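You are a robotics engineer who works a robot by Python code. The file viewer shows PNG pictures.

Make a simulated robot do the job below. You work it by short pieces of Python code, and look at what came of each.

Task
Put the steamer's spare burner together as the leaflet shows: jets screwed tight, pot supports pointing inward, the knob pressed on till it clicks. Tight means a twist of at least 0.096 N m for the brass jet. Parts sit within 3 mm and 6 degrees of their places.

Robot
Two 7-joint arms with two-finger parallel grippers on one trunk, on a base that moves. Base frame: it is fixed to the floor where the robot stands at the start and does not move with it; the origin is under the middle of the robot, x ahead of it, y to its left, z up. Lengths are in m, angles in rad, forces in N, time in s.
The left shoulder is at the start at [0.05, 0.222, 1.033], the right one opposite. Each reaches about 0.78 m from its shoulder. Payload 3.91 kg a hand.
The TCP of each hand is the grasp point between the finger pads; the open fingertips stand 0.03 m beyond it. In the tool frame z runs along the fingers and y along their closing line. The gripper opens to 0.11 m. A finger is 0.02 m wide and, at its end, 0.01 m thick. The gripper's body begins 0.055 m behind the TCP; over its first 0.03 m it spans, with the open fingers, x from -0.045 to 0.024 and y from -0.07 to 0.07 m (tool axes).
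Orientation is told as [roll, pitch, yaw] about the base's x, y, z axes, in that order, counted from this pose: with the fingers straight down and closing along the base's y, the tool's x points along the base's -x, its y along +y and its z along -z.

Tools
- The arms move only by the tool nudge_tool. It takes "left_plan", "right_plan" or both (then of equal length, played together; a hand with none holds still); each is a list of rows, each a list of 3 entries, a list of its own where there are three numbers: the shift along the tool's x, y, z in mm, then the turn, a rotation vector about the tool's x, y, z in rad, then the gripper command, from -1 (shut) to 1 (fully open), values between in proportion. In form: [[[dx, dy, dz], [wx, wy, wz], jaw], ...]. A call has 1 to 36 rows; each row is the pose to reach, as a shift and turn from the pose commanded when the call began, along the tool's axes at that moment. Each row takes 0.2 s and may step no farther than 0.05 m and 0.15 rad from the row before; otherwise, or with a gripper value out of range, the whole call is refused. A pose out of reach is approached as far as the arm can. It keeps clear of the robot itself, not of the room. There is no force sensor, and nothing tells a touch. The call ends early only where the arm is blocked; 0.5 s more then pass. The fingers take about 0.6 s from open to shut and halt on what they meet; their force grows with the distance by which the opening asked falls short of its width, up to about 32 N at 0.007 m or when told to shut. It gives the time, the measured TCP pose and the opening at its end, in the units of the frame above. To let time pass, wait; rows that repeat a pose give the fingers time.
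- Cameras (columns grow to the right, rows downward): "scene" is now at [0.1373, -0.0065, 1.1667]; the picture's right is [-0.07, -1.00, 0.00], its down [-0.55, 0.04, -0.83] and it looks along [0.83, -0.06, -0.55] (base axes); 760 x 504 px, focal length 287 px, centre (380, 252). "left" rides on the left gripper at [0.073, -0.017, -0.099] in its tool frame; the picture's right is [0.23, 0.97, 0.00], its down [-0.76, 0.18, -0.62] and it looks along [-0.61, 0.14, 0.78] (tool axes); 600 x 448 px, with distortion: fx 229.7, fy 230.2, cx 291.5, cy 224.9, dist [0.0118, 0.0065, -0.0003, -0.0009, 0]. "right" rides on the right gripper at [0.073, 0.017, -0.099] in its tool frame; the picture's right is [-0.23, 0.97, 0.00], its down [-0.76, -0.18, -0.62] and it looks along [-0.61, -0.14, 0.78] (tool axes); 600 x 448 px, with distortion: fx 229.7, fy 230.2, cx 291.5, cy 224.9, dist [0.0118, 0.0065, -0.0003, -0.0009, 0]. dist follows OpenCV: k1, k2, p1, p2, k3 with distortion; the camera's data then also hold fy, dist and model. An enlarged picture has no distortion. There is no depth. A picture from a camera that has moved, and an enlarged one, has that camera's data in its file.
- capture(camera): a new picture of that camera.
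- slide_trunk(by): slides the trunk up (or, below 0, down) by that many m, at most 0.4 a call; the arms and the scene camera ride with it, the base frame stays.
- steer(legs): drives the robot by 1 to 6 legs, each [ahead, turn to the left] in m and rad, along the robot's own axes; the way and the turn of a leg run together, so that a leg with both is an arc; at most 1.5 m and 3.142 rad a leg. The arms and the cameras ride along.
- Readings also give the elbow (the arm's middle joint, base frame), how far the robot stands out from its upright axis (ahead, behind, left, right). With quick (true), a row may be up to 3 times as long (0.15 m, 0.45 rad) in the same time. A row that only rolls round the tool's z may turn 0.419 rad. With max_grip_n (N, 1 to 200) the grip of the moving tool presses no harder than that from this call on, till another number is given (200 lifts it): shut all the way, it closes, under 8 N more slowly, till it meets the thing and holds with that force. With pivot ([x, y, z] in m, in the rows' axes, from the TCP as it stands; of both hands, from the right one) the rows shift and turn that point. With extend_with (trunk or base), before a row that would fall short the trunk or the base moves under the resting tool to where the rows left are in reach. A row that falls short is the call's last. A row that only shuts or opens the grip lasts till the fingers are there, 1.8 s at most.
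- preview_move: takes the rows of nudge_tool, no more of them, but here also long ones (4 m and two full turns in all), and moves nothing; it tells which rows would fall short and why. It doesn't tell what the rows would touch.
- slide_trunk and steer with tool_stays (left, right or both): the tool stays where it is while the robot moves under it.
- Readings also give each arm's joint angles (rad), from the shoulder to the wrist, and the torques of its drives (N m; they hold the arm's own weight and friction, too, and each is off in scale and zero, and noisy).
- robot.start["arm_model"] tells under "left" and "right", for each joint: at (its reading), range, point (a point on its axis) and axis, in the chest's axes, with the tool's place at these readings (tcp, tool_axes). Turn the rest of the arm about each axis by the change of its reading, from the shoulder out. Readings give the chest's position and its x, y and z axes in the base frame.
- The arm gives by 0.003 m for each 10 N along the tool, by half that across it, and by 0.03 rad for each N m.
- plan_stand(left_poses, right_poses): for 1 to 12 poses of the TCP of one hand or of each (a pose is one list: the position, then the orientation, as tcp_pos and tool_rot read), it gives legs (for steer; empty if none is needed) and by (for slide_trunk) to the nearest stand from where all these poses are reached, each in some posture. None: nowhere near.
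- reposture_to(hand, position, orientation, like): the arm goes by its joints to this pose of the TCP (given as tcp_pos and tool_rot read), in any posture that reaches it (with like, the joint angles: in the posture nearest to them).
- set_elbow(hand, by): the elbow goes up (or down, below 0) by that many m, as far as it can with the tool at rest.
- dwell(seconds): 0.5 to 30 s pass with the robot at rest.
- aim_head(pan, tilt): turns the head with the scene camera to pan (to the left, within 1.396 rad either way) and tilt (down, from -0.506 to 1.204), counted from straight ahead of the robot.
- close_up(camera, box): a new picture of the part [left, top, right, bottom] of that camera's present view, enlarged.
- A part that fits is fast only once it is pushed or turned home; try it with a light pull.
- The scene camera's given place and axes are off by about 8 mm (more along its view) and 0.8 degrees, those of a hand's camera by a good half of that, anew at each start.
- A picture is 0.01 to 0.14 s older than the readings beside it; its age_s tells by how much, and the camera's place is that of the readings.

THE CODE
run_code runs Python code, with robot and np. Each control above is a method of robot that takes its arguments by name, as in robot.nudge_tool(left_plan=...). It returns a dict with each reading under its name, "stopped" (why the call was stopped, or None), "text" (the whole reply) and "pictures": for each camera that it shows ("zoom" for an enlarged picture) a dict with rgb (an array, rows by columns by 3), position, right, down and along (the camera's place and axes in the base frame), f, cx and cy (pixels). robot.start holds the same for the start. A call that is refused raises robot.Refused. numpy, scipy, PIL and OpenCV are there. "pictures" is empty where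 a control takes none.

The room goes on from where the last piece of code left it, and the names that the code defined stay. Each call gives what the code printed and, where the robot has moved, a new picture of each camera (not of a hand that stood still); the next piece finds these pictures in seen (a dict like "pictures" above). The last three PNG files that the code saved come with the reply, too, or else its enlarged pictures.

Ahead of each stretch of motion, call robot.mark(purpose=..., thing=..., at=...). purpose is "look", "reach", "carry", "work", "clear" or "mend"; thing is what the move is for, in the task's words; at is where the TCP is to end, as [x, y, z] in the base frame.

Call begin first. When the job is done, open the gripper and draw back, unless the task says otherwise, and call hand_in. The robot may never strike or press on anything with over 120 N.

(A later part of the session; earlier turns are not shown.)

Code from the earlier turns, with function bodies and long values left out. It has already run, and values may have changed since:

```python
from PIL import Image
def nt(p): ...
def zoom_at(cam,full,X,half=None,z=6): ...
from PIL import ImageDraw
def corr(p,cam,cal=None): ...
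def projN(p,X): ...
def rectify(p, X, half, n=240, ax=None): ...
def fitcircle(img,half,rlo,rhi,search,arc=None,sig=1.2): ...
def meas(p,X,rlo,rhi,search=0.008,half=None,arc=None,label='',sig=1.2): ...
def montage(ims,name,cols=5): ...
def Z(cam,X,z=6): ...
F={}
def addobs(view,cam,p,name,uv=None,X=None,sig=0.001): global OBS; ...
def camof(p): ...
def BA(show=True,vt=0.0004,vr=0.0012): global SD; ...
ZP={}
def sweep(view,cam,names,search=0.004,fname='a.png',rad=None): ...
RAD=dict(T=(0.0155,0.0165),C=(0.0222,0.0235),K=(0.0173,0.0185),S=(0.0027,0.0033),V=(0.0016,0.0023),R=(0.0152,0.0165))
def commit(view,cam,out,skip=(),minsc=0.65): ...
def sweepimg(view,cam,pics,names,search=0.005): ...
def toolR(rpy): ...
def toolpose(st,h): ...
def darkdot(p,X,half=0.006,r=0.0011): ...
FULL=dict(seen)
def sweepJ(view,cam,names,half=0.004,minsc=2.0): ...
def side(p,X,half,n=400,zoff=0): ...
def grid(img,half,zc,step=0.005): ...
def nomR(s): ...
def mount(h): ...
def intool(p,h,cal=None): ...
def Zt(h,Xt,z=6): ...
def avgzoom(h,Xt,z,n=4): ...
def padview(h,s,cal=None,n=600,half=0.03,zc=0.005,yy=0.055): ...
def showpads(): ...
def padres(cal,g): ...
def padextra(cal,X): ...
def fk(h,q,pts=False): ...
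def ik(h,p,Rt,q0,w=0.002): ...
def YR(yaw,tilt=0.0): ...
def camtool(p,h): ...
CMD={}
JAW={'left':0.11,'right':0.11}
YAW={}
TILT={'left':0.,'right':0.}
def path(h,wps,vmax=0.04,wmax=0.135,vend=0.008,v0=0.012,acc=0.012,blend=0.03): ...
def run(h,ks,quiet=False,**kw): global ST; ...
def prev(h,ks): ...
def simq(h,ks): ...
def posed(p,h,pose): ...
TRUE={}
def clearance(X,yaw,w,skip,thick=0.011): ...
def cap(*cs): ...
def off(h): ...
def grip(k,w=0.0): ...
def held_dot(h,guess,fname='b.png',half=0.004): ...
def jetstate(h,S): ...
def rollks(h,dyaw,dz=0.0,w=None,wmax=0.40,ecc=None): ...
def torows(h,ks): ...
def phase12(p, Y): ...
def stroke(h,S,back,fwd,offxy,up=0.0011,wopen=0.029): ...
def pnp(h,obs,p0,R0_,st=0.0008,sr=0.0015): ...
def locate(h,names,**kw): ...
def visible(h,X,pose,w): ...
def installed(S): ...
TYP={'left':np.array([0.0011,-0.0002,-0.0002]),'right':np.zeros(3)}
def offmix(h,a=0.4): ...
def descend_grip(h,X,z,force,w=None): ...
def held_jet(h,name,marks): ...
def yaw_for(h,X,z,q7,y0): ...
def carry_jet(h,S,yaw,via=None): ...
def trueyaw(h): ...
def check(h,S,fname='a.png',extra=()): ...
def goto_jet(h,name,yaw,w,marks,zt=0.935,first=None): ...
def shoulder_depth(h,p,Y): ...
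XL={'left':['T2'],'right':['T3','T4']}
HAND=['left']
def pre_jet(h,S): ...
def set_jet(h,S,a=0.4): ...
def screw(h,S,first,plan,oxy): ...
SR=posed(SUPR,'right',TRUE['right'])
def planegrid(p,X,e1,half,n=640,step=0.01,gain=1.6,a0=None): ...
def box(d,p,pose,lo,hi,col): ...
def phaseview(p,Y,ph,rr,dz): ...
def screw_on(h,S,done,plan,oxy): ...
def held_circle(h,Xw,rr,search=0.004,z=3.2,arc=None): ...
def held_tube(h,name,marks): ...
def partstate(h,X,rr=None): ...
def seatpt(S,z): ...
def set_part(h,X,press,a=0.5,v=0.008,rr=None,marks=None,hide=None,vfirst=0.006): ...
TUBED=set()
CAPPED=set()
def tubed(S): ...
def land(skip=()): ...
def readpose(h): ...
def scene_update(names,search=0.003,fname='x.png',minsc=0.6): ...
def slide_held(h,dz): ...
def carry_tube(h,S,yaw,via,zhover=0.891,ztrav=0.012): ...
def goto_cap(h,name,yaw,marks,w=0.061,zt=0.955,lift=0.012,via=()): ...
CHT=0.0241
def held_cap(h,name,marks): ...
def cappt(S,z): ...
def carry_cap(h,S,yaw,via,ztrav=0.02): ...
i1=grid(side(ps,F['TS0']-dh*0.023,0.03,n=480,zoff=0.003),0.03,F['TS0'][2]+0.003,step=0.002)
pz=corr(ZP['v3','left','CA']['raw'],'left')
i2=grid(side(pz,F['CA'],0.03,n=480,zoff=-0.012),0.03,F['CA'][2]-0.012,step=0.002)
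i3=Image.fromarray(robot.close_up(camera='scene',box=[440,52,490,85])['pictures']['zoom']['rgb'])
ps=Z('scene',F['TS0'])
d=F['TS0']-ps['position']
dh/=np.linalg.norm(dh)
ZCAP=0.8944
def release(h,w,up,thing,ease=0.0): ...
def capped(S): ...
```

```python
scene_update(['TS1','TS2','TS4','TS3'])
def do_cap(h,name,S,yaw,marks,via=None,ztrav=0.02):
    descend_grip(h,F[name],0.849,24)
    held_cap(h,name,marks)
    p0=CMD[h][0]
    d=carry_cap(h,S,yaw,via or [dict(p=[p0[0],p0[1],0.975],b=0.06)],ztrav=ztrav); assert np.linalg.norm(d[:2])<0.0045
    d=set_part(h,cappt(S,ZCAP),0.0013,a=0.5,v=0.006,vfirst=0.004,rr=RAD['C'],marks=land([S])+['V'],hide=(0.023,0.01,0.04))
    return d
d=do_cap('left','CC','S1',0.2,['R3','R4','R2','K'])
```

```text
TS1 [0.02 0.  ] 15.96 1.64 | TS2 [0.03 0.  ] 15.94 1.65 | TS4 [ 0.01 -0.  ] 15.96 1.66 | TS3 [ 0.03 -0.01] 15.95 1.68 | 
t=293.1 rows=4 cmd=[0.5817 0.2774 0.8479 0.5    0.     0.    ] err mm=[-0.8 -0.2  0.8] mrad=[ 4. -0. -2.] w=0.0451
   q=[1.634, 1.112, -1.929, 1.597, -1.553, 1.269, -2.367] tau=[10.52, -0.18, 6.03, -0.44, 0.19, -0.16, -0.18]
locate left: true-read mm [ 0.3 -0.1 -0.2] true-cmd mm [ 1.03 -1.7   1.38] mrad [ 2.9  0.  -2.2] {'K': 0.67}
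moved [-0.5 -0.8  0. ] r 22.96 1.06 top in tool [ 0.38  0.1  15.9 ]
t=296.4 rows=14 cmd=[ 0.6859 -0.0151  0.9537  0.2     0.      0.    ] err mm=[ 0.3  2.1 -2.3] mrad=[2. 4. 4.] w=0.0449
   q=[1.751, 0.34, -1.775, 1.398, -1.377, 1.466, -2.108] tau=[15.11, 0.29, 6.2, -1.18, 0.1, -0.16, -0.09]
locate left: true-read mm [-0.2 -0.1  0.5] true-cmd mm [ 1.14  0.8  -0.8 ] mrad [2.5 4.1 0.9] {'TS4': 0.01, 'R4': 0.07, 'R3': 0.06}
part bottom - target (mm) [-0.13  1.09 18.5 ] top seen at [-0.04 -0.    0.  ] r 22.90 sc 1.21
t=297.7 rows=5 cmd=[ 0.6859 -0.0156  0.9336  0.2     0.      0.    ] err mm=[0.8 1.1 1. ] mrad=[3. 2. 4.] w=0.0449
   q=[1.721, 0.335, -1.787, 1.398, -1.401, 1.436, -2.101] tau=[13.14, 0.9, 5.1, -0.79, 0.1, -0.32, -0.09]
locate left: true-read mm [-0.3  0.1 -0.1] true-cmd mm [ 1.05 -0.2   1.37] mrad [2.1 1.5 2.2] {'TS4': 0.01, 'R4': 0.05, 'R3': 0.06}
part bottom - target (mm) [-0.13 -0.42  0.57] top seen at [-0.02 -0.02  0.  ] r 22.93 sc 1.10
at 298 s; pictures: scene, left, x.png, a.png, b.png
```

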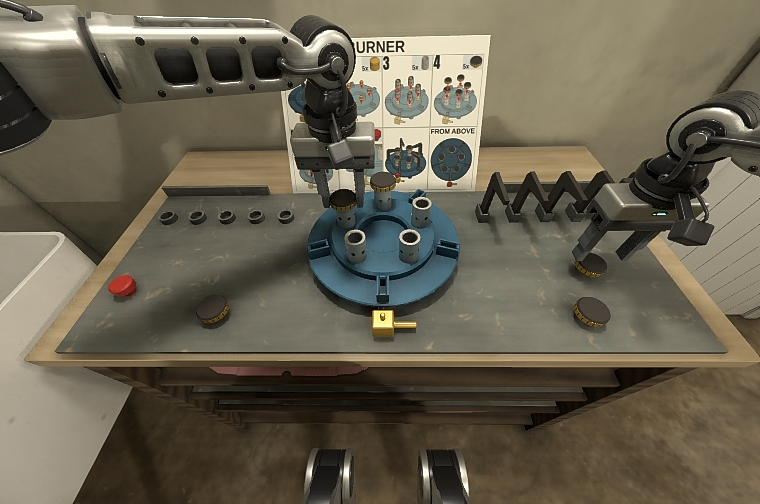

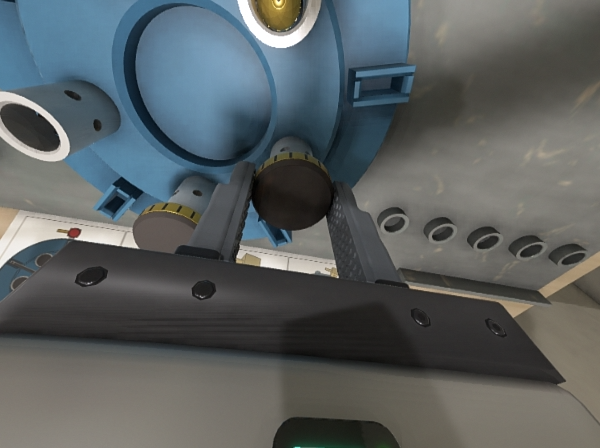

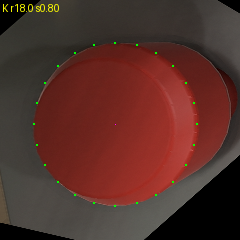

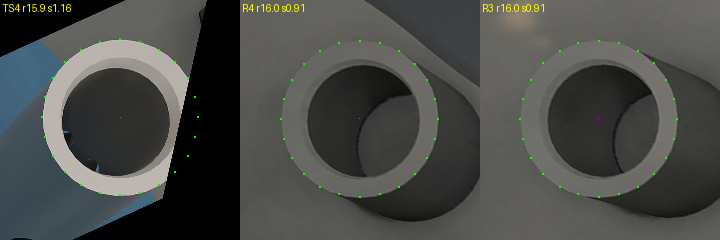

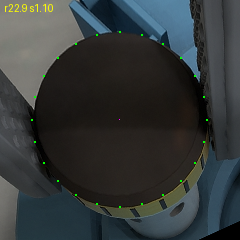

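```python
release('left',0.058,0.042,'cap'); capped('S1')
goto_cap('left','CA',0.3,['K','V','R3','R4','TS2'],lift=0.004)
d=do_cap('left','CA','S2',0.2,['R3','R4','K','V'])
```

```text
(np.float64(115.0), 'K')
t=301.8 rows=11 cmd=[0.493  0.1535 0.8792 0.3    0.     0.061 ] err mm=[ 1.2 -1.9 -1.4] mrad=[-4. -4. -4.] w=0.0599
   q=[1.679, 1.211, -1.918, 2.203, -1.688, 1.346, -2.047] tau=[8.56, -0.16, 5.33, 0.66, 0.18, -0.14, -0.17]
locate left: true-read mm [0.2 0.5 0.4] true-cmd mm [ 2.52 -2.27  0.01] mrad [-2.6 -3.7 -5.5] {'CA': 0.67, 'K': 0.53}
cap seen [-0.39 -0.61  0.  ] 1.03
t=303.5 rows=4 cmd=[0.4924 0.1543 0.8491 0.3    0.     0.    ] err mm=[ 0.4 -0.3  0.5] mrad=[-3. -4. -4.] w=0.0448
   q=[1.606, 1.201, -1.95, 2.176, -1.765, 1.278, -2.042] tau=[8.3, 0.25, 5.19, 1.15, 0.19, -0.21, -0.11]
locate left: true-read mm [0. 0. 0.] true-cmd mm [ 1.06 -0.76  0.53] mrad [-1.7 -3.6 -2.4] {}
moved [-0.3  0.5  0. ] r 22.95 1.06 top in tool [-0.31  0.19 16.31]
t=306.3 rows=12 cmd=[ 0.6132 -0.0547  0.9541  0.2     0.      0.    ] err mm=[ 2.7 -0.  -1.2] mrad=[ 0. -2.  5.] w=0.0448
   q=[1.733, 0.382, -1.726, 1.728, -1.438, 1.456, -1.808] tau=[13.43, 0.67, 6.53, -0.31, 0.16, -0.18, -0.17]
locate left: true-read mm [-0.8  0.   0.4] true-cmd mm [ 2.59 -0.51 -0.81] mrad [ 0.8 -2.3  4.9] {'TS4': 0.08, 'TS3': 0.08, 'R3': 0.04}
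part bottom - target (mm) [ 1.58 -0.27 18.49] top seen at [ 0.03 -0.08  0.  ] r 22.95 sc 1.12
t=307.8 rows=5 cmd=[ 0.6125 -0.0545  0.934   0.2     0.      0.    ] err mm=[ 2.  -0.5  1.4] mrad=[-1. -3.  5.] w=0.0448
   q=[1.724, 0.379, -1.766, 1.735, -1.456, 1.412, -1.801] tau=[12.33, 0.77, 5.42, -0.08, 0.44, -0.23, -0.09]
locate left: true-read mm [-0.5  0.1 -0.7] true-cmd mm [ 1.96 -0.73  1.3 ] mrad [-0.6 -3.1  4.6] {'TS3': 0.01, 'R3': 0.02}
part bottom - target (mm) [ 0.24 -0.4   0.51] top seen at [ 0.01 -0.09  0.  ] r 22.92 sc 1.13
at 308 s; pictures: scene, left, a.png, b.png
```

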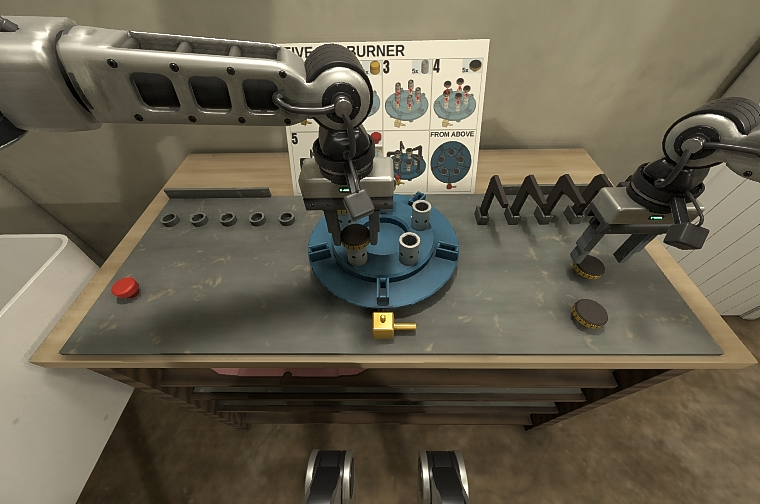

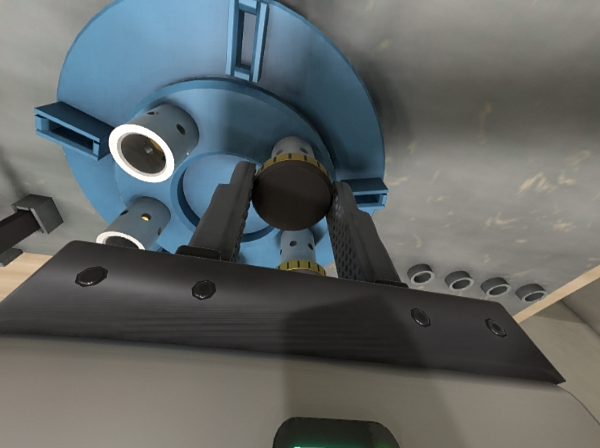

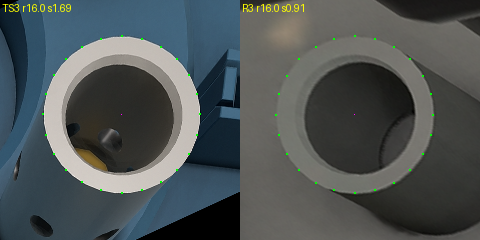

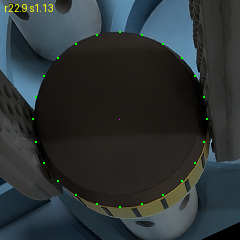

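```python
release('left',0.058,0.042,'cap'); capped('S2')
KY,KT=0.45,-0.4
KG=F['K']+[0,0,-0.001]-YR(KY,KT)@np.array([0,0,0.018])
robot.mark(purpose='reach',thing='knob',at=list(KG))
p0=CMD['left'][0]
ks=path('left',[dict(p=p0+[-0.005,0.02,0.004],b=0.02),dict(p=[*KG[:2],0.955],yaw=KY,tilt=KT,w=0.052,b=0.05),dict(p=KG+[0,0,0.036]-TYP['left'],v=0.022)],vend=0.003)
prev('left',ks); run('left',ks)
locate('left',['K','R1','R2','R3','R5'],search=0.004)
HAND[0]='right'; XL['right']=[]
scene_update(['TS4','TS3'])
locate('right',['CD','CE'],search=0.004)
```

```text
15 rows: every row is in reach
t=312.8 rows=15 cmd=[ 0.4959  0.3255  0.8871  0.45   -0.4     0.052 ] err mm=[-0.2 -0.7  1.6] mrad=[-1.  0.  5.] w=0.0534
   q=[1.648, 1.669, -1.869, 2.094, -1.974, 1.086, -2.354] tau=[4.82, -0.46, 5.81, 0.87, -0.18, -0.36, -0.09]
locate left: true-read mm [-0.6  0.1 -0.7] true-cmd mm [-0.47 -2.06  0.61] mrad [-1.1  1.5  4.5] {'K': 0.1, 'R1': 0.03, 'R2': 0.05, 'R3': 0.04}
TS4 [ 0.04 -0.  ] 15.96 1.66 | TS3 [ 0.06 -0.  ] 15.94 1.68 | 
locate right: true-read mm [-0.  0. -0.] true-cmd mm [ 1.29 -1.75  1.05] mrad [-2.1 -4.5  3.4] {'CD': 0.1}
at 313 s; pictures: scene, left, x.png, a.png
```

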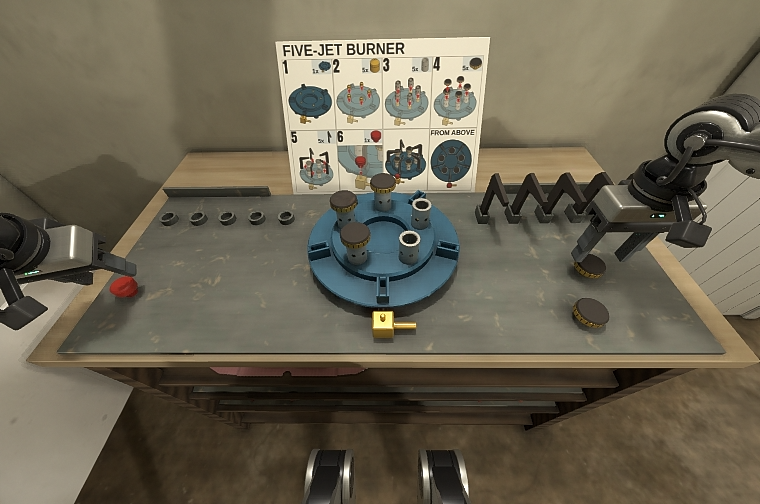

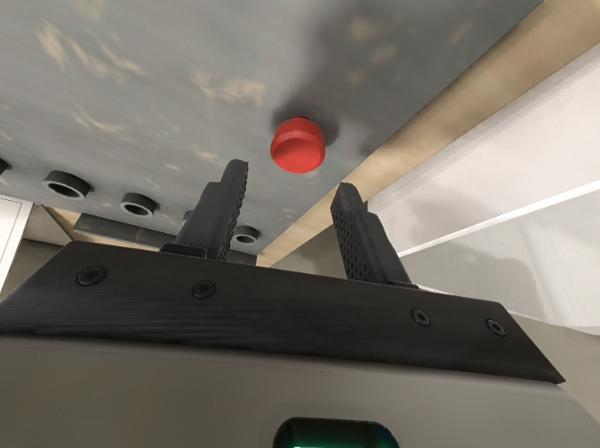

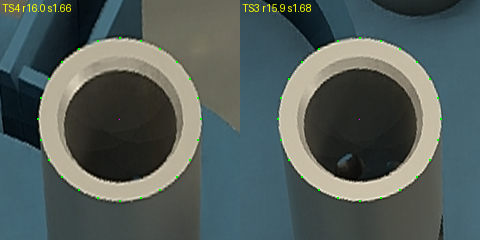

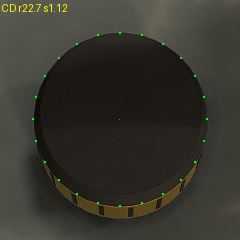

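```python
scene_update(['CS0','CS1','CS2'])
for s in CAPPED: print(s,np.round((F['C'+s]-F[s])[:2]*1000,1))
def land(skip=()): return ['T'+s for s in TUBED if s not in skip and s not in CAPPED]+['C'+s for s in CAPPED if s not in skip]+[k for k in XL[HAND[0]] if k in F]
robot.mark(purpose='reach',thing='cap',at=[*F['CD'][:2],0.849])
d=do_cap('right','CD','S4',0.65,['CE'],via=[dict(p=[*(F['CD'][:2]),0.985],b=0.05)],ztrav=0.028)
```

```text
CS0 [ 1.22 -0.42] 22.91 1.02 | CS1 [0.73 0.16] 23.07 0.96 | CS2 [ 0.83 -0.13] 23.01 0.88 | 
S2 [0.5 0.4]
S0 [ 0.4 -0.6]
S1 [ 0.8 -0.1]
t=314.5 rows=4 cmd=[ 0.6945 -0.4431  0.8484  0.19    0.      0.    ] err mm=[-0.2 -1.4  2.2] mrad=[-4. -3.  4.] w=0.0452
   q=[1.492, 1.201, -1.754, 1.772, -1.656, 1.325, -2.552] tau=[9.31, -0.14, 6.31, 0.75, 0.14, -0.1, 0.02]
locate right: true-read mm [0. 0. 0.] true-cmd mm [ 0.4  -1.55  2.12] mrad [-2.7 -2.9  3.8] {}
moved [ 0.6 -0.1  0. ] r 22.98 1.04 top in tool [-1.19  0.06 17.16]
t=317.7 rows=14 cmd=[ 0.7098 -0.1457  0.9545  0.65    0.      0.    ] err mm=[ 1.1 -1.8 -1.2] mrad=[-3.  1.  3.] w=0.0451
   q=[1.653, 0.358, -1.628, 1.414, -1.491, 1.557, -2.543] tau=[14.93, -0.27, 6.56, 0.36, 0.06, -0.07, 0.09]
locate right: true-read mm [-0.3 -0.5  0. ] true-cmd mm [ 1.15 -1.92 -0.59] mrad [-3.5  1.  -1.2] {'TS3': 0.01, 'CS2': 0.38, 'CS1': 0.72}
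part bottom - target (mm) [ 0.31 -1.27 18.21] top seen at [-0.01 -0.03  0.  ] r 22.93 sc 1.11
t=319.1 rows=5 cmd=[ 0.7096 -0.1452  0.9345  0.65    0.      0.    ] err mm=[-0.4 -1.4  0.6] mrad=[-3.  0.  3.] w=0.0451
   q=[1.621, 0.356, -1.644, 1.417, -1.517, 1.525, -2.538] tau=[14.6, -0.59, 6.05, -0.01, 0.09, 0.08, -0.04]
locate right: true-read mm [0.2 0.3 0.1] true-cmd mm [ 0.65 -1.74  1.26] mrad [-2.6 -0.1 -0.2] {'TS3': 0.01, 'CS2': 0.38}
part bottom - target (mm) [-0.32 -0.49  0.11] top seen at [-0.04 -0.03  0.  ] r 22.93 sc 1.15
at 319 s; pictures: scene, right, x.png, a.png, b.png
```

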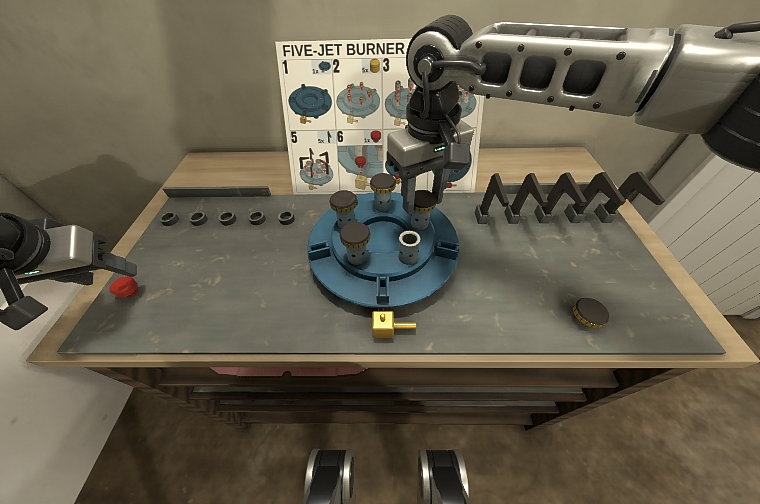

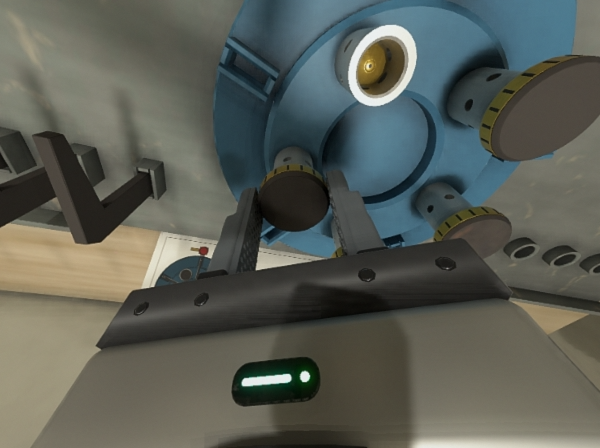

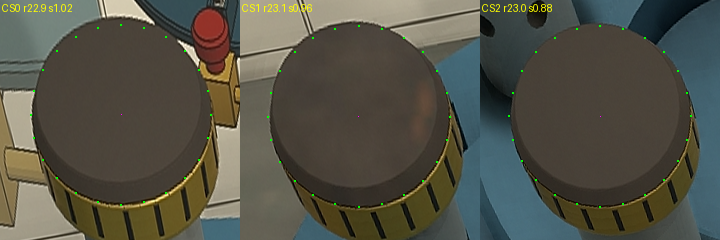

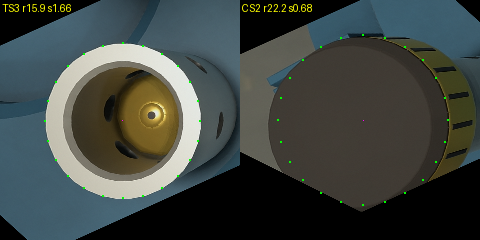

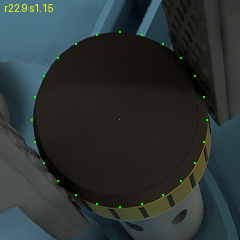

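```python
release('right',0.058,0.042,'cap'); capped('S4')
goto_cap('right','CE',0.45,['V','TS3'],lift=0.004)
scene_update(['CS4','TS3'])
d=do_cap('right','CE','S3',0.9,['V'])
```

```text
(np.float64(232.7), 'TS3')
t=323.4 rows=12 cmd=[ 0.6002 -0.423   0.8787  0.45    0.      0.061 ] err mm=[ 0.7 -0.2  1.1] mrad=[-0. -7. -2.] w=0.0608
   q=[1.487, 1.384, -1.703, 2.197, -1.716, 1.407, -2.566] tau=[6.82, 0.0, 5.42, 1.16, 0.06, -0.02, 0.06]
locate right: true-read mm [0.  0.1 0. ] true-cmd mm [ 1.28 -0.61  1.04] mrad [-2.3 -6.  -1. ] {'CE': 0.21}
cap seen [-0.06 -0.22  0.  ] 1.11
CS4 [ 0.89 -0.44] 23.05 0.93 | TS3 [-0.11  0.02] 15.94 1.67 | 
t=325.1 rows=4 cmd=[ 0.6    -0.4231  0.8484  0.45    0.      0.    ] err mm=[-0.3 -0.4  1.7] mrad=[ 4. -5.  1.] w=0.0453
   q=[1.475, 1.363, -1.803, 2.168, -1.777, 1.309, -2.557] tau=[6.68, 0.57, 5.62, 1.48, 0.22, -0.12, 0.04]
locate right: true-read mm [0. 0. 0.] true-cmd mm [ 0.63 -0.49  1.3 ] mrad [ 3.2 -3.5 -0.1] {}
moved [-0.4  0.4  0. ] r 22.89 1.01 top in tool [ 0.07  0.13 16.34]
t=328.2 rows=13 cmd=[ 0.6297 -0.1352  0.9536  0.9     0.      0.    ] err mm=[ 0.7 -0.2 -1.6] mrad=[1. 0. 0.] w=0.0452
   q=[1.662, 0.387, -1.625, 1.724, -1.491, 1.536, -2.508] tau=[13.53, -0.72, 6.71, 0.0, 0.13, 0.05, 0.07]
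locate right: true-read mm [-0.1 -1.  -0.4] true-cmd mm [ 2.49 -1.44 -1.27] mrad [1.1 0.  1.2] {'V': 0.03}
part bottom - target (mm) [ 1.68 -0.59 17.53] top seen at [-0.03 -0.09  0.  ] r 22.87 sc 1.28
t=329.5 rows=5 cmd=[ 0.6289 -0.1349  0.934   0.9     0.      0.    ] err mm=[ 0.5 -0.5  1.8] mrad=[-1. -0.  0.] w=0.0452
   q=[1.632, 0.384, -1.646, 1.731, -1.524, 1.51, -2.499] tau=[13.79, -0.04, 6.68, 0.55, 0.19, -0.08, 0.03]
locate right: true-read mm [ 0.4 -0.4 -0.2] true-cmd mm [ 1.76 -0.8   1.29] mrad [-1.2 -0.6 -0.5] {'V': 0.01}
part bottom - target (mm) [0.14 0.27 0.47] top seen at [-0.06 -0.08  0.  ] r 22.86 sc 1.31
at 330 s; pictures: scene, right, x.png, a.png, b.png
```

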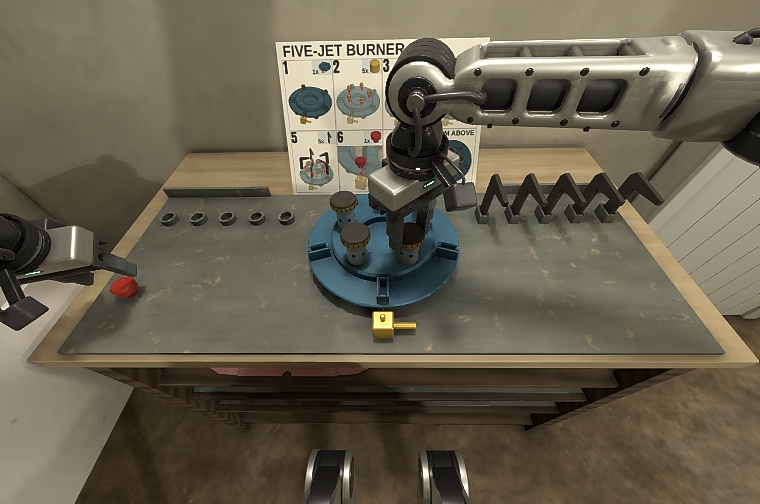

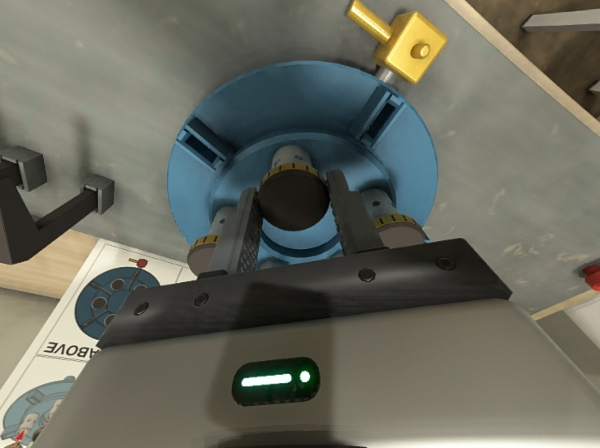

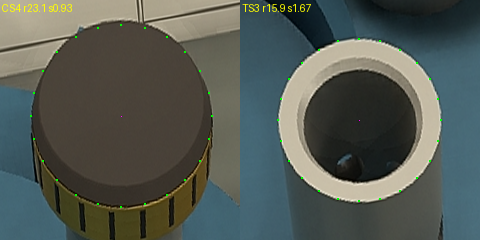

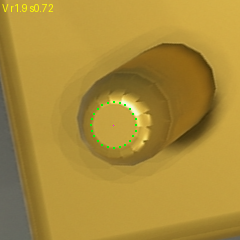

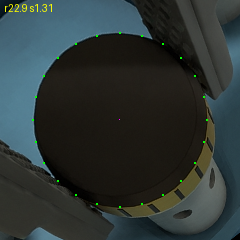

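```python
SS=np.array([F[s] for s in ('S0','S1','S2','S3','S4')]); CB0=SS.mean(0)
angs=np.array([np.arctan2(*(s-CB0)[1::-1]) for s in SS]); A0=np.mean(((angs-np.arange(5)*2*np.pi/5+np.pi)%(2*np.pi))-np.pi)
print(CB0,A0,np.linalg.norm(SS[:,:2]-CB0[:2],axis=1),np.arctan2(*(F['V']-CB0)[1::-1])+np.pi,np.linalg.norm((F['V']-CB0)[:2]))
SA={'BL':A0+np.pi/5,'FL':A0+3*np.pi/5,'F':A0+np.pi,'FR':A0-3*np.pi/5,'BR':A0-np.pi/5}
def er(k): return np.array([np.cos(SA[k]),np.sin(SA[k]),0])
def et(k): return np.array([-np.sin(SA[k]),np.cos(SA[k]),0])
def sockpt(k,r,z,t=0): return np.array([*CB0[:2],z])+r*er(k)+t*et(k)
def topgrid(p,X,e1,e2,a0,half=0.026,n=520,step=0.005,gain=1.5,b0=0):
    img=rectify(p,X,half,n,ax=(e1,e2)); im=Image.fromarray(np.clip(img*float(gain),0,255).astype(np.uint8)); d=ImageDraw.Draw(im); s=n/2/half
    As=np.arange(np.ceil((a0-half)/step)*step,a0+half,step); Bs=np.arange(np.ceil((b0-half)/step)*step,b0+half,step)
    for b in Bs:
        v=(n-1)/2+(b-b0)*s; d.text((1,v-5),f'{b*1000:.0f}',fill=(255,255,0))
        for a in As:
            u=(n-1)/2+(a-a0)*s; d.rectangle([u-.5,v-.5,u+.5,v+.5],fill=(255,255,0))
    for a in As: d.text(((n-1)/2+(a-a0)*s-8,n-12),f'{a*1000:.0f}',fill=(255,255,0))
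    return im
cap('scene'); full=posed(FULL['right'],'right',TRUE['right']); ims=[]; SK={}
for k in ('F','FR'):
    X=sockpt(k,0.12,0.868)
    SK['r',k]=posed(zoom_at('right',full,X,z=5),'right',TRUE['right']); SK['s',k]=Z('scene',X)
    for c in 'rs': ims.append(topgrid(SK[c,k],X,er(k),-et(k),0.12))
montage(ims,'a.png',cols=2)
print(SK['r','F']['position'],SK['s','F']['position'])
```

```text
[ 0.6782 -0.0845  0.871 ] 0.1945913761942827 [0.0699 0.0699 0.0698 0.0699 0.0699] 0.1946852973976445 0.16057884721638027
[ 0.5694 -0.1867  1.0412] [ 0.3331 -0.158   1.2344]
at 330 s; pictures: a.png
```

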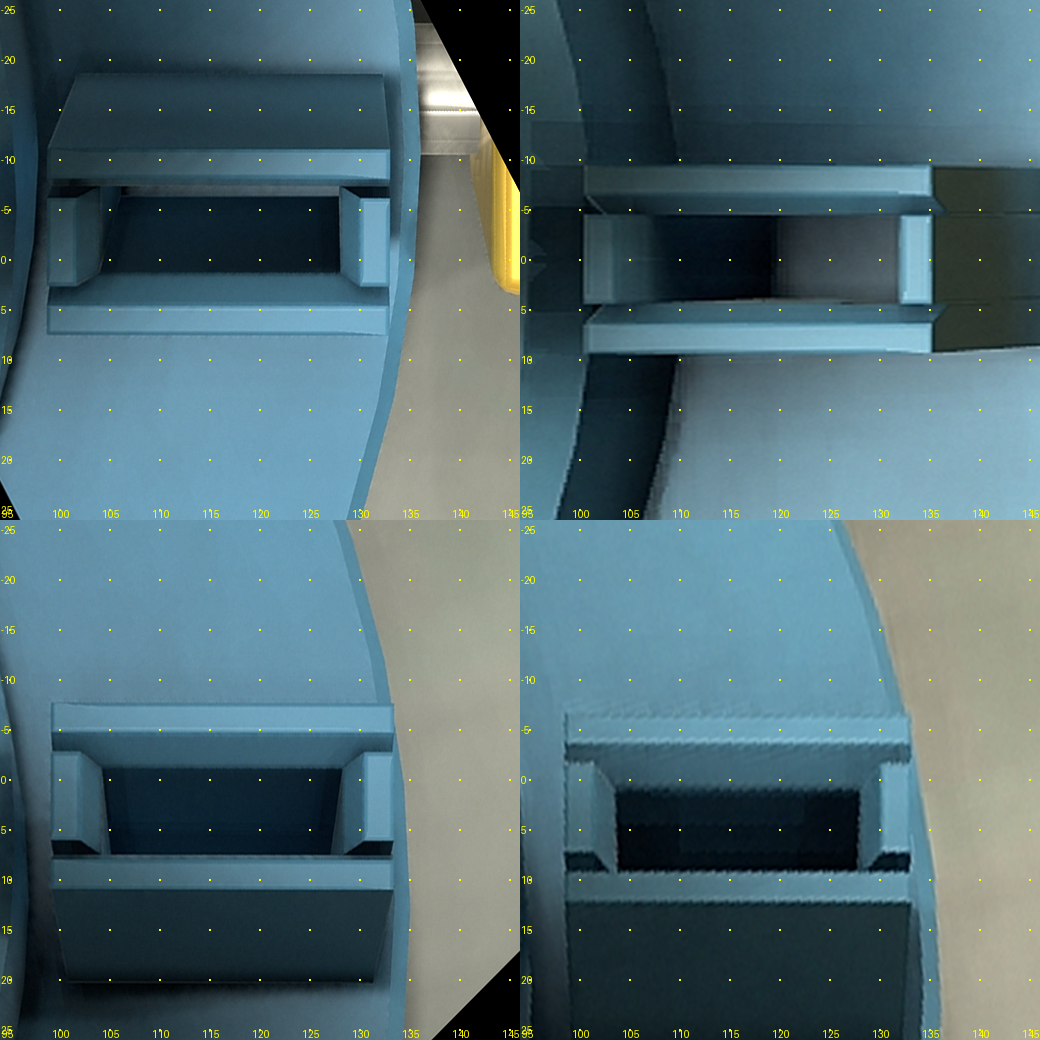

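```python
release('right',0.058,0.042,'cap'); capped('S3')
th=float(A0); N=np.array([np.cos(th),np.sin(th),0]); T=np.array([-np.sin(th),np.cos(th),0])
cap('scene')
ims=[]
for i in (0,4):
    X=0.733*N+(-0.4185-0.0625*i)*T+[0,0,0.831]
    p=Z('scene',X); ims.append(topgrid(p,X,N,-T,0.733,b0=0.4185+0.0625*i,gain=1.8))
    X=0.733*N+(-0.4185-0.0625*(i//2))*T+[0,0,0.831]
    ims.append(topgrid(SR,X,N,-T,0.733,b0=0.4185+0.0625*(i//2),gain=1.8))
montage(ims,'a.png',cols=2)
print(nt(p['position']),nt(SR['position']),nt(CB0))
```

```text
[ 0.2962 -0.2193  1.2343] [ 0.4011 -0.3543  1.3214] [ 0.6491 -0.214   0.871 ]
at 331 s; pictures: scene, right, a.png
```

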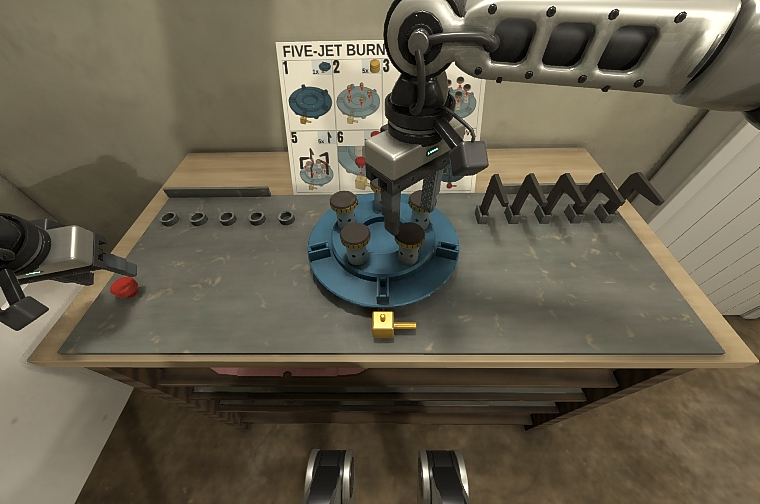

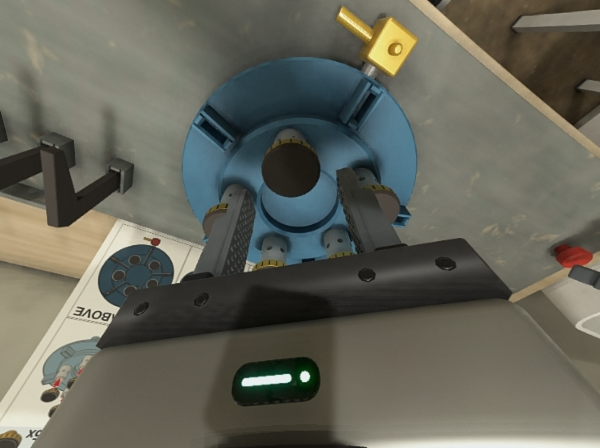

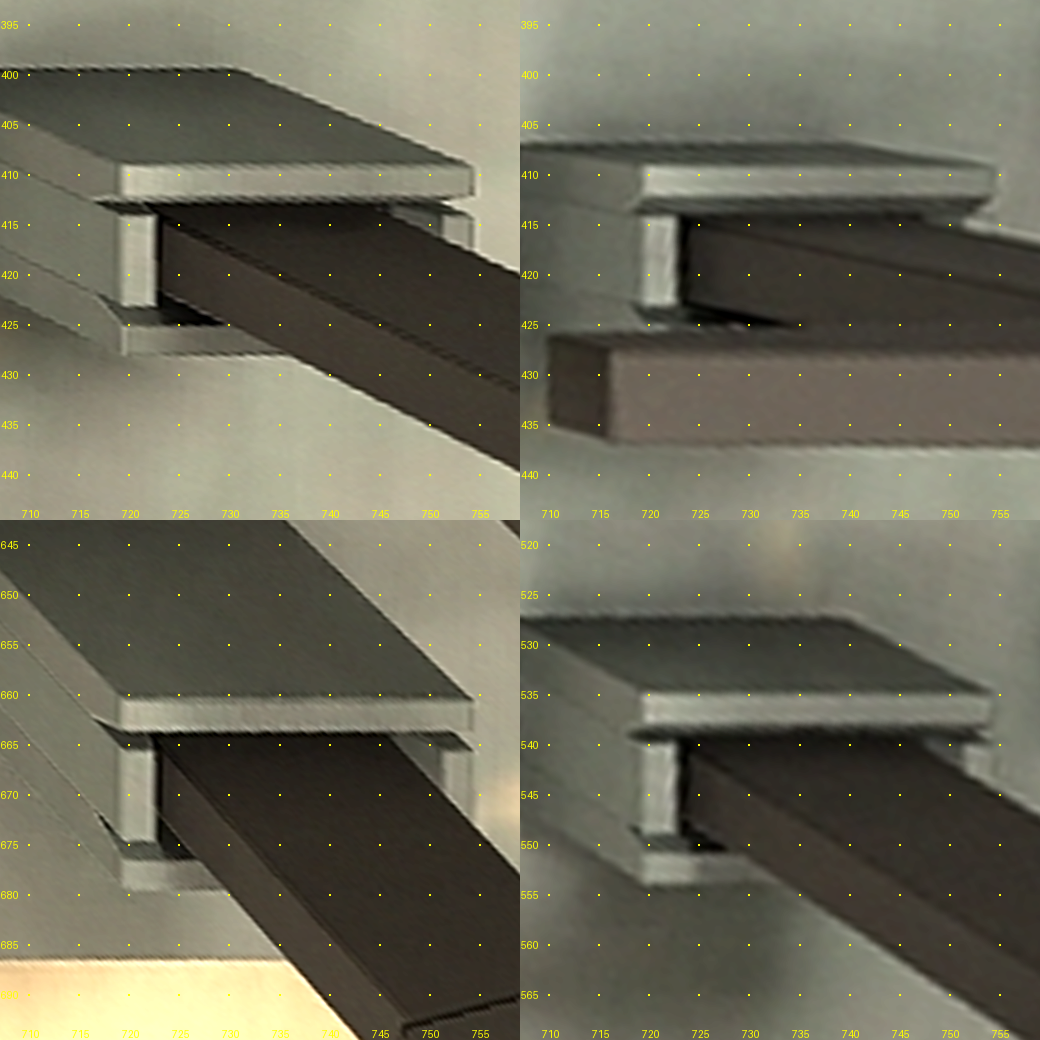

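```python
HT=[-0.4184-0.06288*i for i in range(5)]; HN=0.7367
ims=[]
for i in (4,0):
    X=0.705*N+(HT[i]+0.004)*T+[0,0,0.878]
    ps_=[Z('scene',X,z=6) for _ in range(3)]; p=dict(ps_[0]); p['rgb']=np.mean([q['rgb'] for q in ps_],0).astype(np.uint8)
    ims.append(planegrid(p,X,N,0.055,n=880,gain=2.4))
montage(ims,'a.png')
```

```text
at 331 s; pictures: a.png
```

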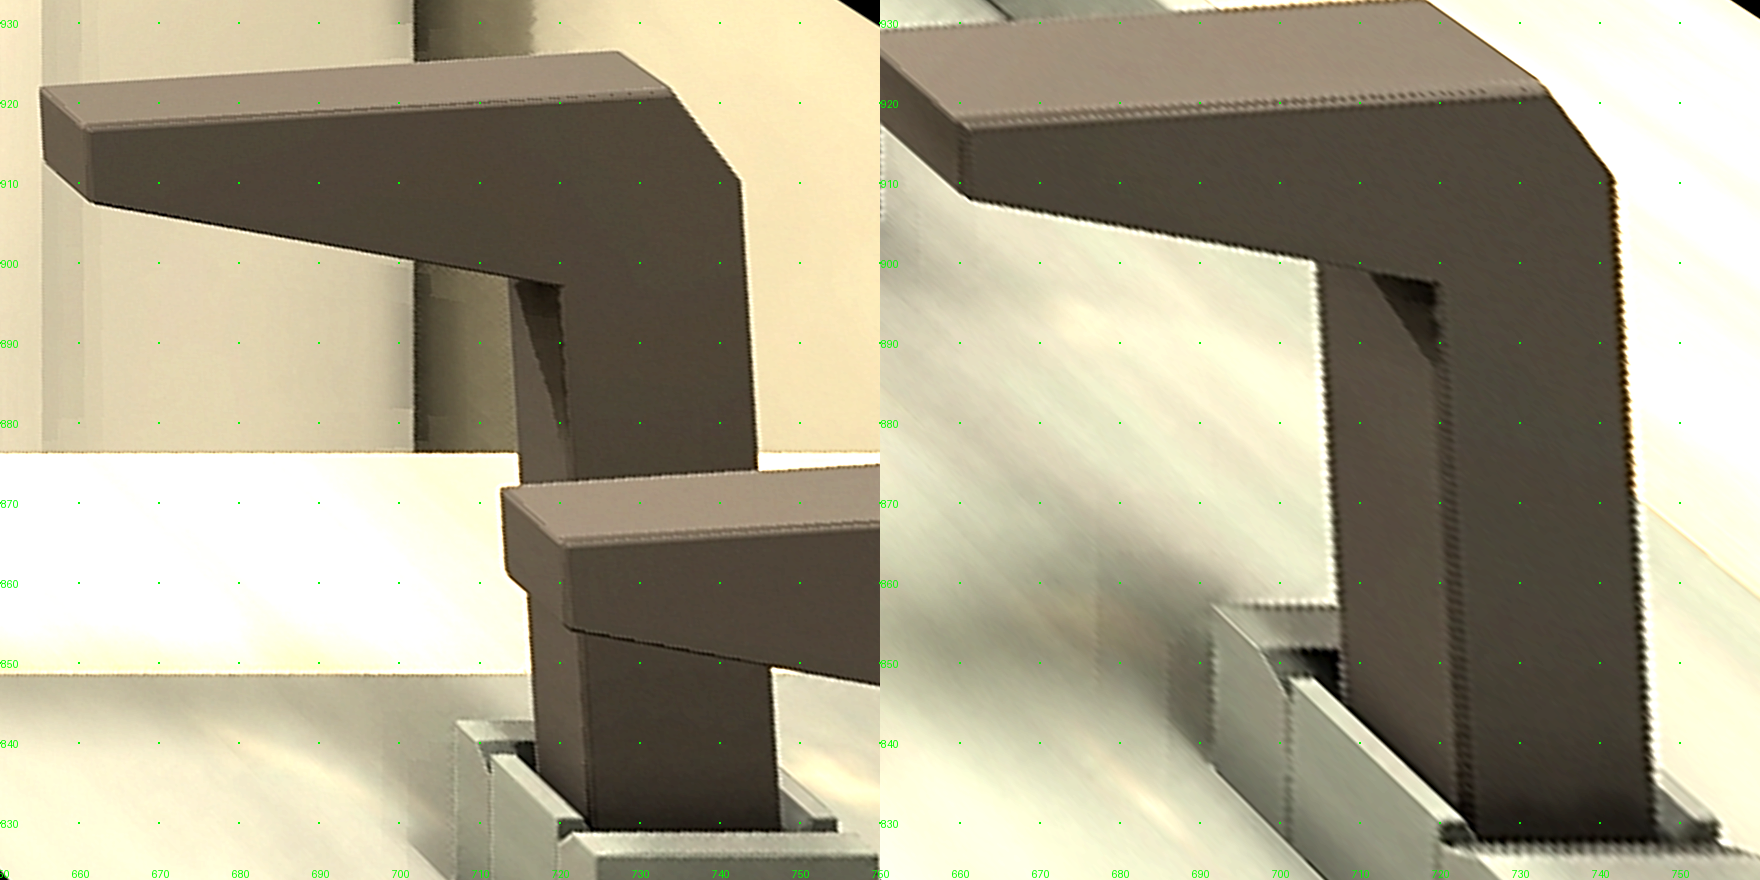

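```python
LEAN=0.063; SH=0.112; ZSOCK=0.8648
def supR(ang,lean):
    u=np.array([np.cos(ang),np.sin(ang),0]); z=np.array([0,0,1.]); v=np.cross(z,u)
    return np.array([u*np.cos(lean)+z*np.sin(lean),v,z*np.cos(lean)-u*np.sin(lean)]).T
def holderpose(i): return 0.7370*N+HT[i]*T+[0,0,0.8095],supR(th,LEAN)
OUT=np.array([[-12,0],[12,0],[11.9,100],[3.6,112],[-68.8,112],[-68.8,102.6],[-11.5,88.4]])/1000
def supsegs(pose):
    o,Rs=pose; segs=[]
    P=lambda k,s:o+Rs@np.array([OUT[k%7][0],s*0.004,OUT[k%7][1]])
    for k in range(7):
        for s in (-1,1): segs.append((P(k,s),P(k+1,s)))
        segs.append((P(k,-1),P(k,1)))
    return segs
def socksegs(c,e1,e2):
    segs=[]
    for a,b in ((0.0174,0.0094),(0.0144,0.0064)):
        C=[c+sa*a*e1+sb*b*e2 for sa,sb in ((1,1),(1,-1),(-1,-1),(-1,1))]; segs+=[(C[k],C[(k+1)%4]) for k in range(4)]
    return segs
def overlay(p,segsets,gain=1.6,dash=True):
    im=Image.fromarray(np.clip(p['rgb']*float(gain),0,255).astype(np.uint8)); d=ImageDraw.Draw(im)
    for segs,col in segsets:
        for a,b in segs:
            uv=projN(p,a+(b-a)*np.linspace(0,1,200)[:,None])-0.5; L_=np.concatenate([[0],np.cumsum(np.linalg.norm(np.diff(uv,axis=0),axis=1))])
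            for s in np.append(np.arange(0,L_[-1],8),L_[-1]):
                x,y=np.interp(s,L_,uv[:,0]),np.interp(s,L_,uv[:,1]); d.point([round(x),round(y)],fill=col)
    return im
def pickpose(i,opt,tau):
    o,Rs=holderpose(i); yaw=th if opt=='A' else th-np.pi; tilt=tau-LEAN if opt=='A' else tau+LEAN
    P=o+Rs@np.array([-0.002,0,0.096])-YR(yaw,tilt)@np.array([0,0,0.014])
    return P,yaw,tilt
def goto_sup(i,opt,tau,via):
    P,yaw,tilt=pickpose(i,opt,tau); robot.mark(purpose='reach',thing='pot support',at=list(P))
    ks=path('right',via+[dict(p=P+[0,0,0.07],yaw=yaw,tilt=tilt,w=0.026,b=0.022),dict(p=P+[0,0,0.045]-TYP['right'],v=0.018)],vend=0.003,wmax=0.14)
    r=robot.preview_move(right_plan=torows('right',ks[:36])); print(len(ks),r['text'],simq('right',ks)[0])
    assert 'every row is in reach' in r['text']
    run('right',ks); return P
def look_sup(i,z=2.2):
    o,Rs=holderpose(i); full=posed(FULL['right'],'right',TRUE['right'])
    p=posed(zoom_at('right',full,o+Rs@[-0.02,0,0.09],z=z),'right',TRUE['right'])
    return p,overlay(p,[(supsegs((o,Rs)),(0,255,0)),(socksegs(HN*N+HT[i]*T+[0,0,0.831],N,T),(255,255,0))],gain=2)
p0=CMD['right'][0]
P=goto_sup(0,'A',-0.22,[dict(p=p0+[0.015,-0.015,0.012],b=0.02)])
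locate('right',['V','CS3','CS4','CS0'],search=0.004)
p,im=look_sup(0); im.resize((1200,894),Image.LANCZOS).save('b.png')
```

```text
9 every row is in reach [ 1.6668  0.7151 -1.6373  1.5468 -1.7105  1.3804 -2.2868]
t=333.6 rows=9 cmd=[ 0.7915 -0.2695  0.9633  0.1946 -0.283   0.026 ] err mm=[1.6 1.1 0.2] mrad=[-0. -4.  1.] w=0.0257
   q=[1.651, 0.712, -1.632, 1.541, -1.724, 1.375, -2.288] tau=[13.38, -0.48, 6.61, 0.37, -0.03, -0.3, 0.03]
locate right: true-read mm [0. 0. 0.] true-cmd mm [1.9  0.24 0.83] mrad [-0.6 -3.4  0.3] {}
at 334 s; pictures: scene, right, b.png
```

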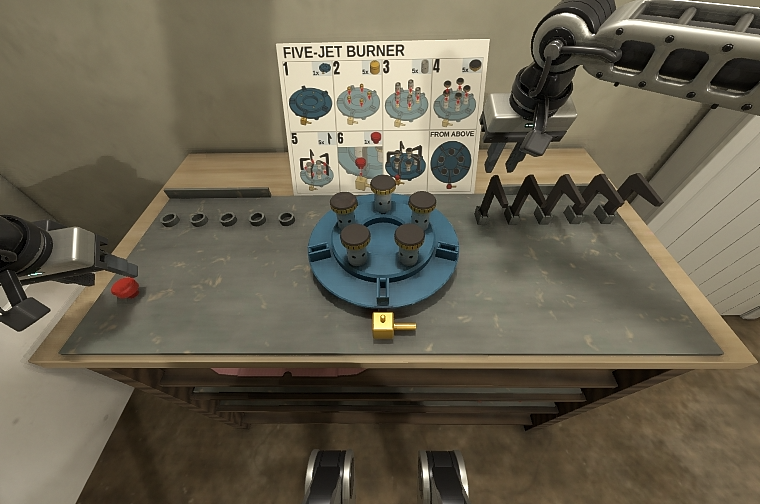

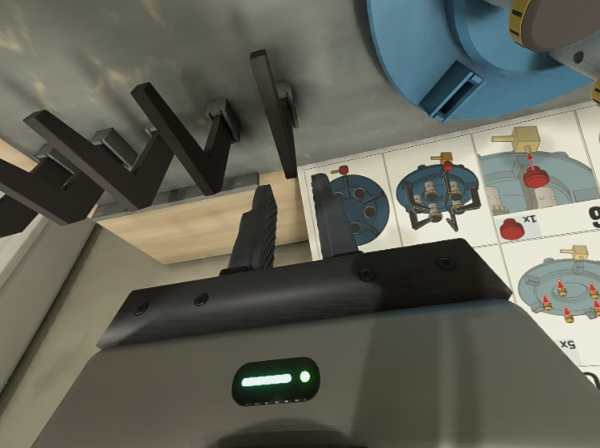

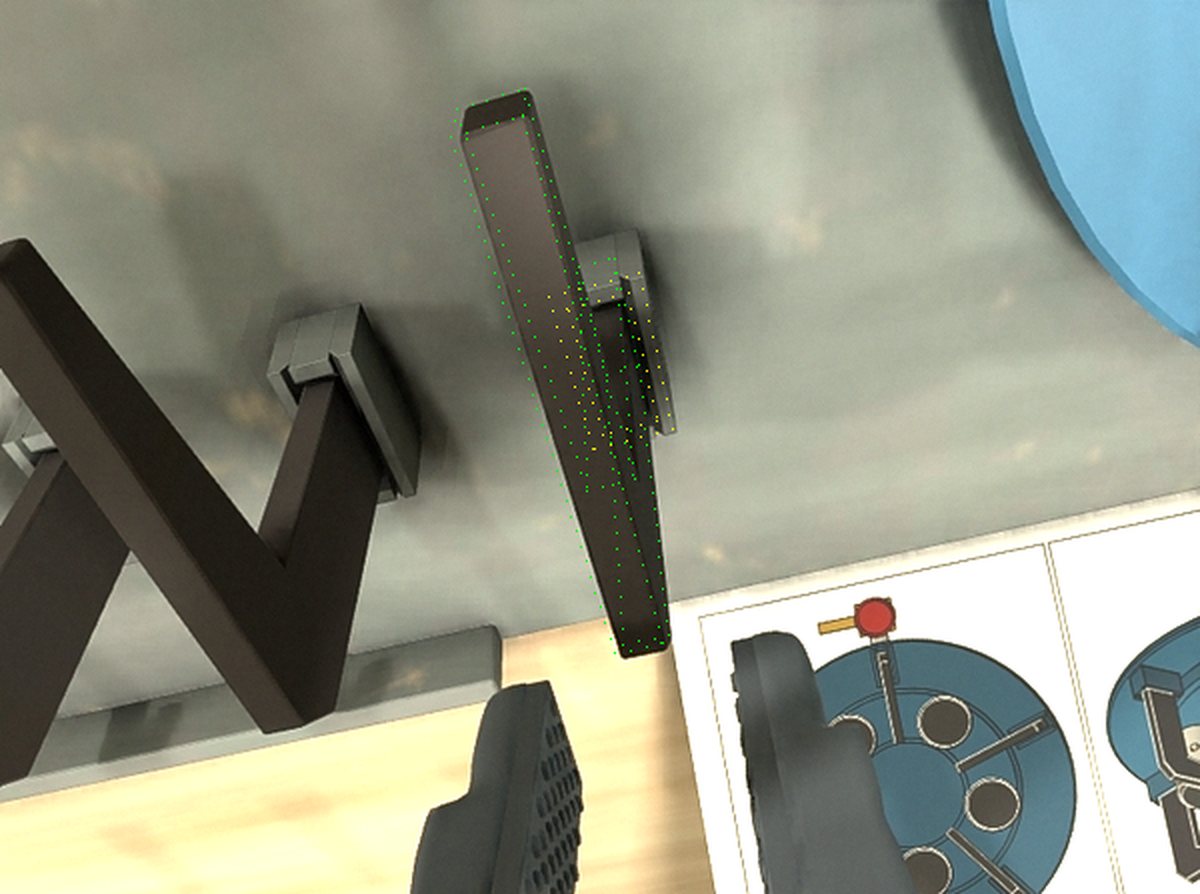

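```python
from matplotlib.path import Path as MPath
```

```text
Traceback (most recent call last):
  File "code104", line 2, in <module>
    from matplotlib.path import Path as MPath
ModuleNotFoundError: No module named 'matplotlib'
at 334 s; pictures: none, as the robot has not moved
```

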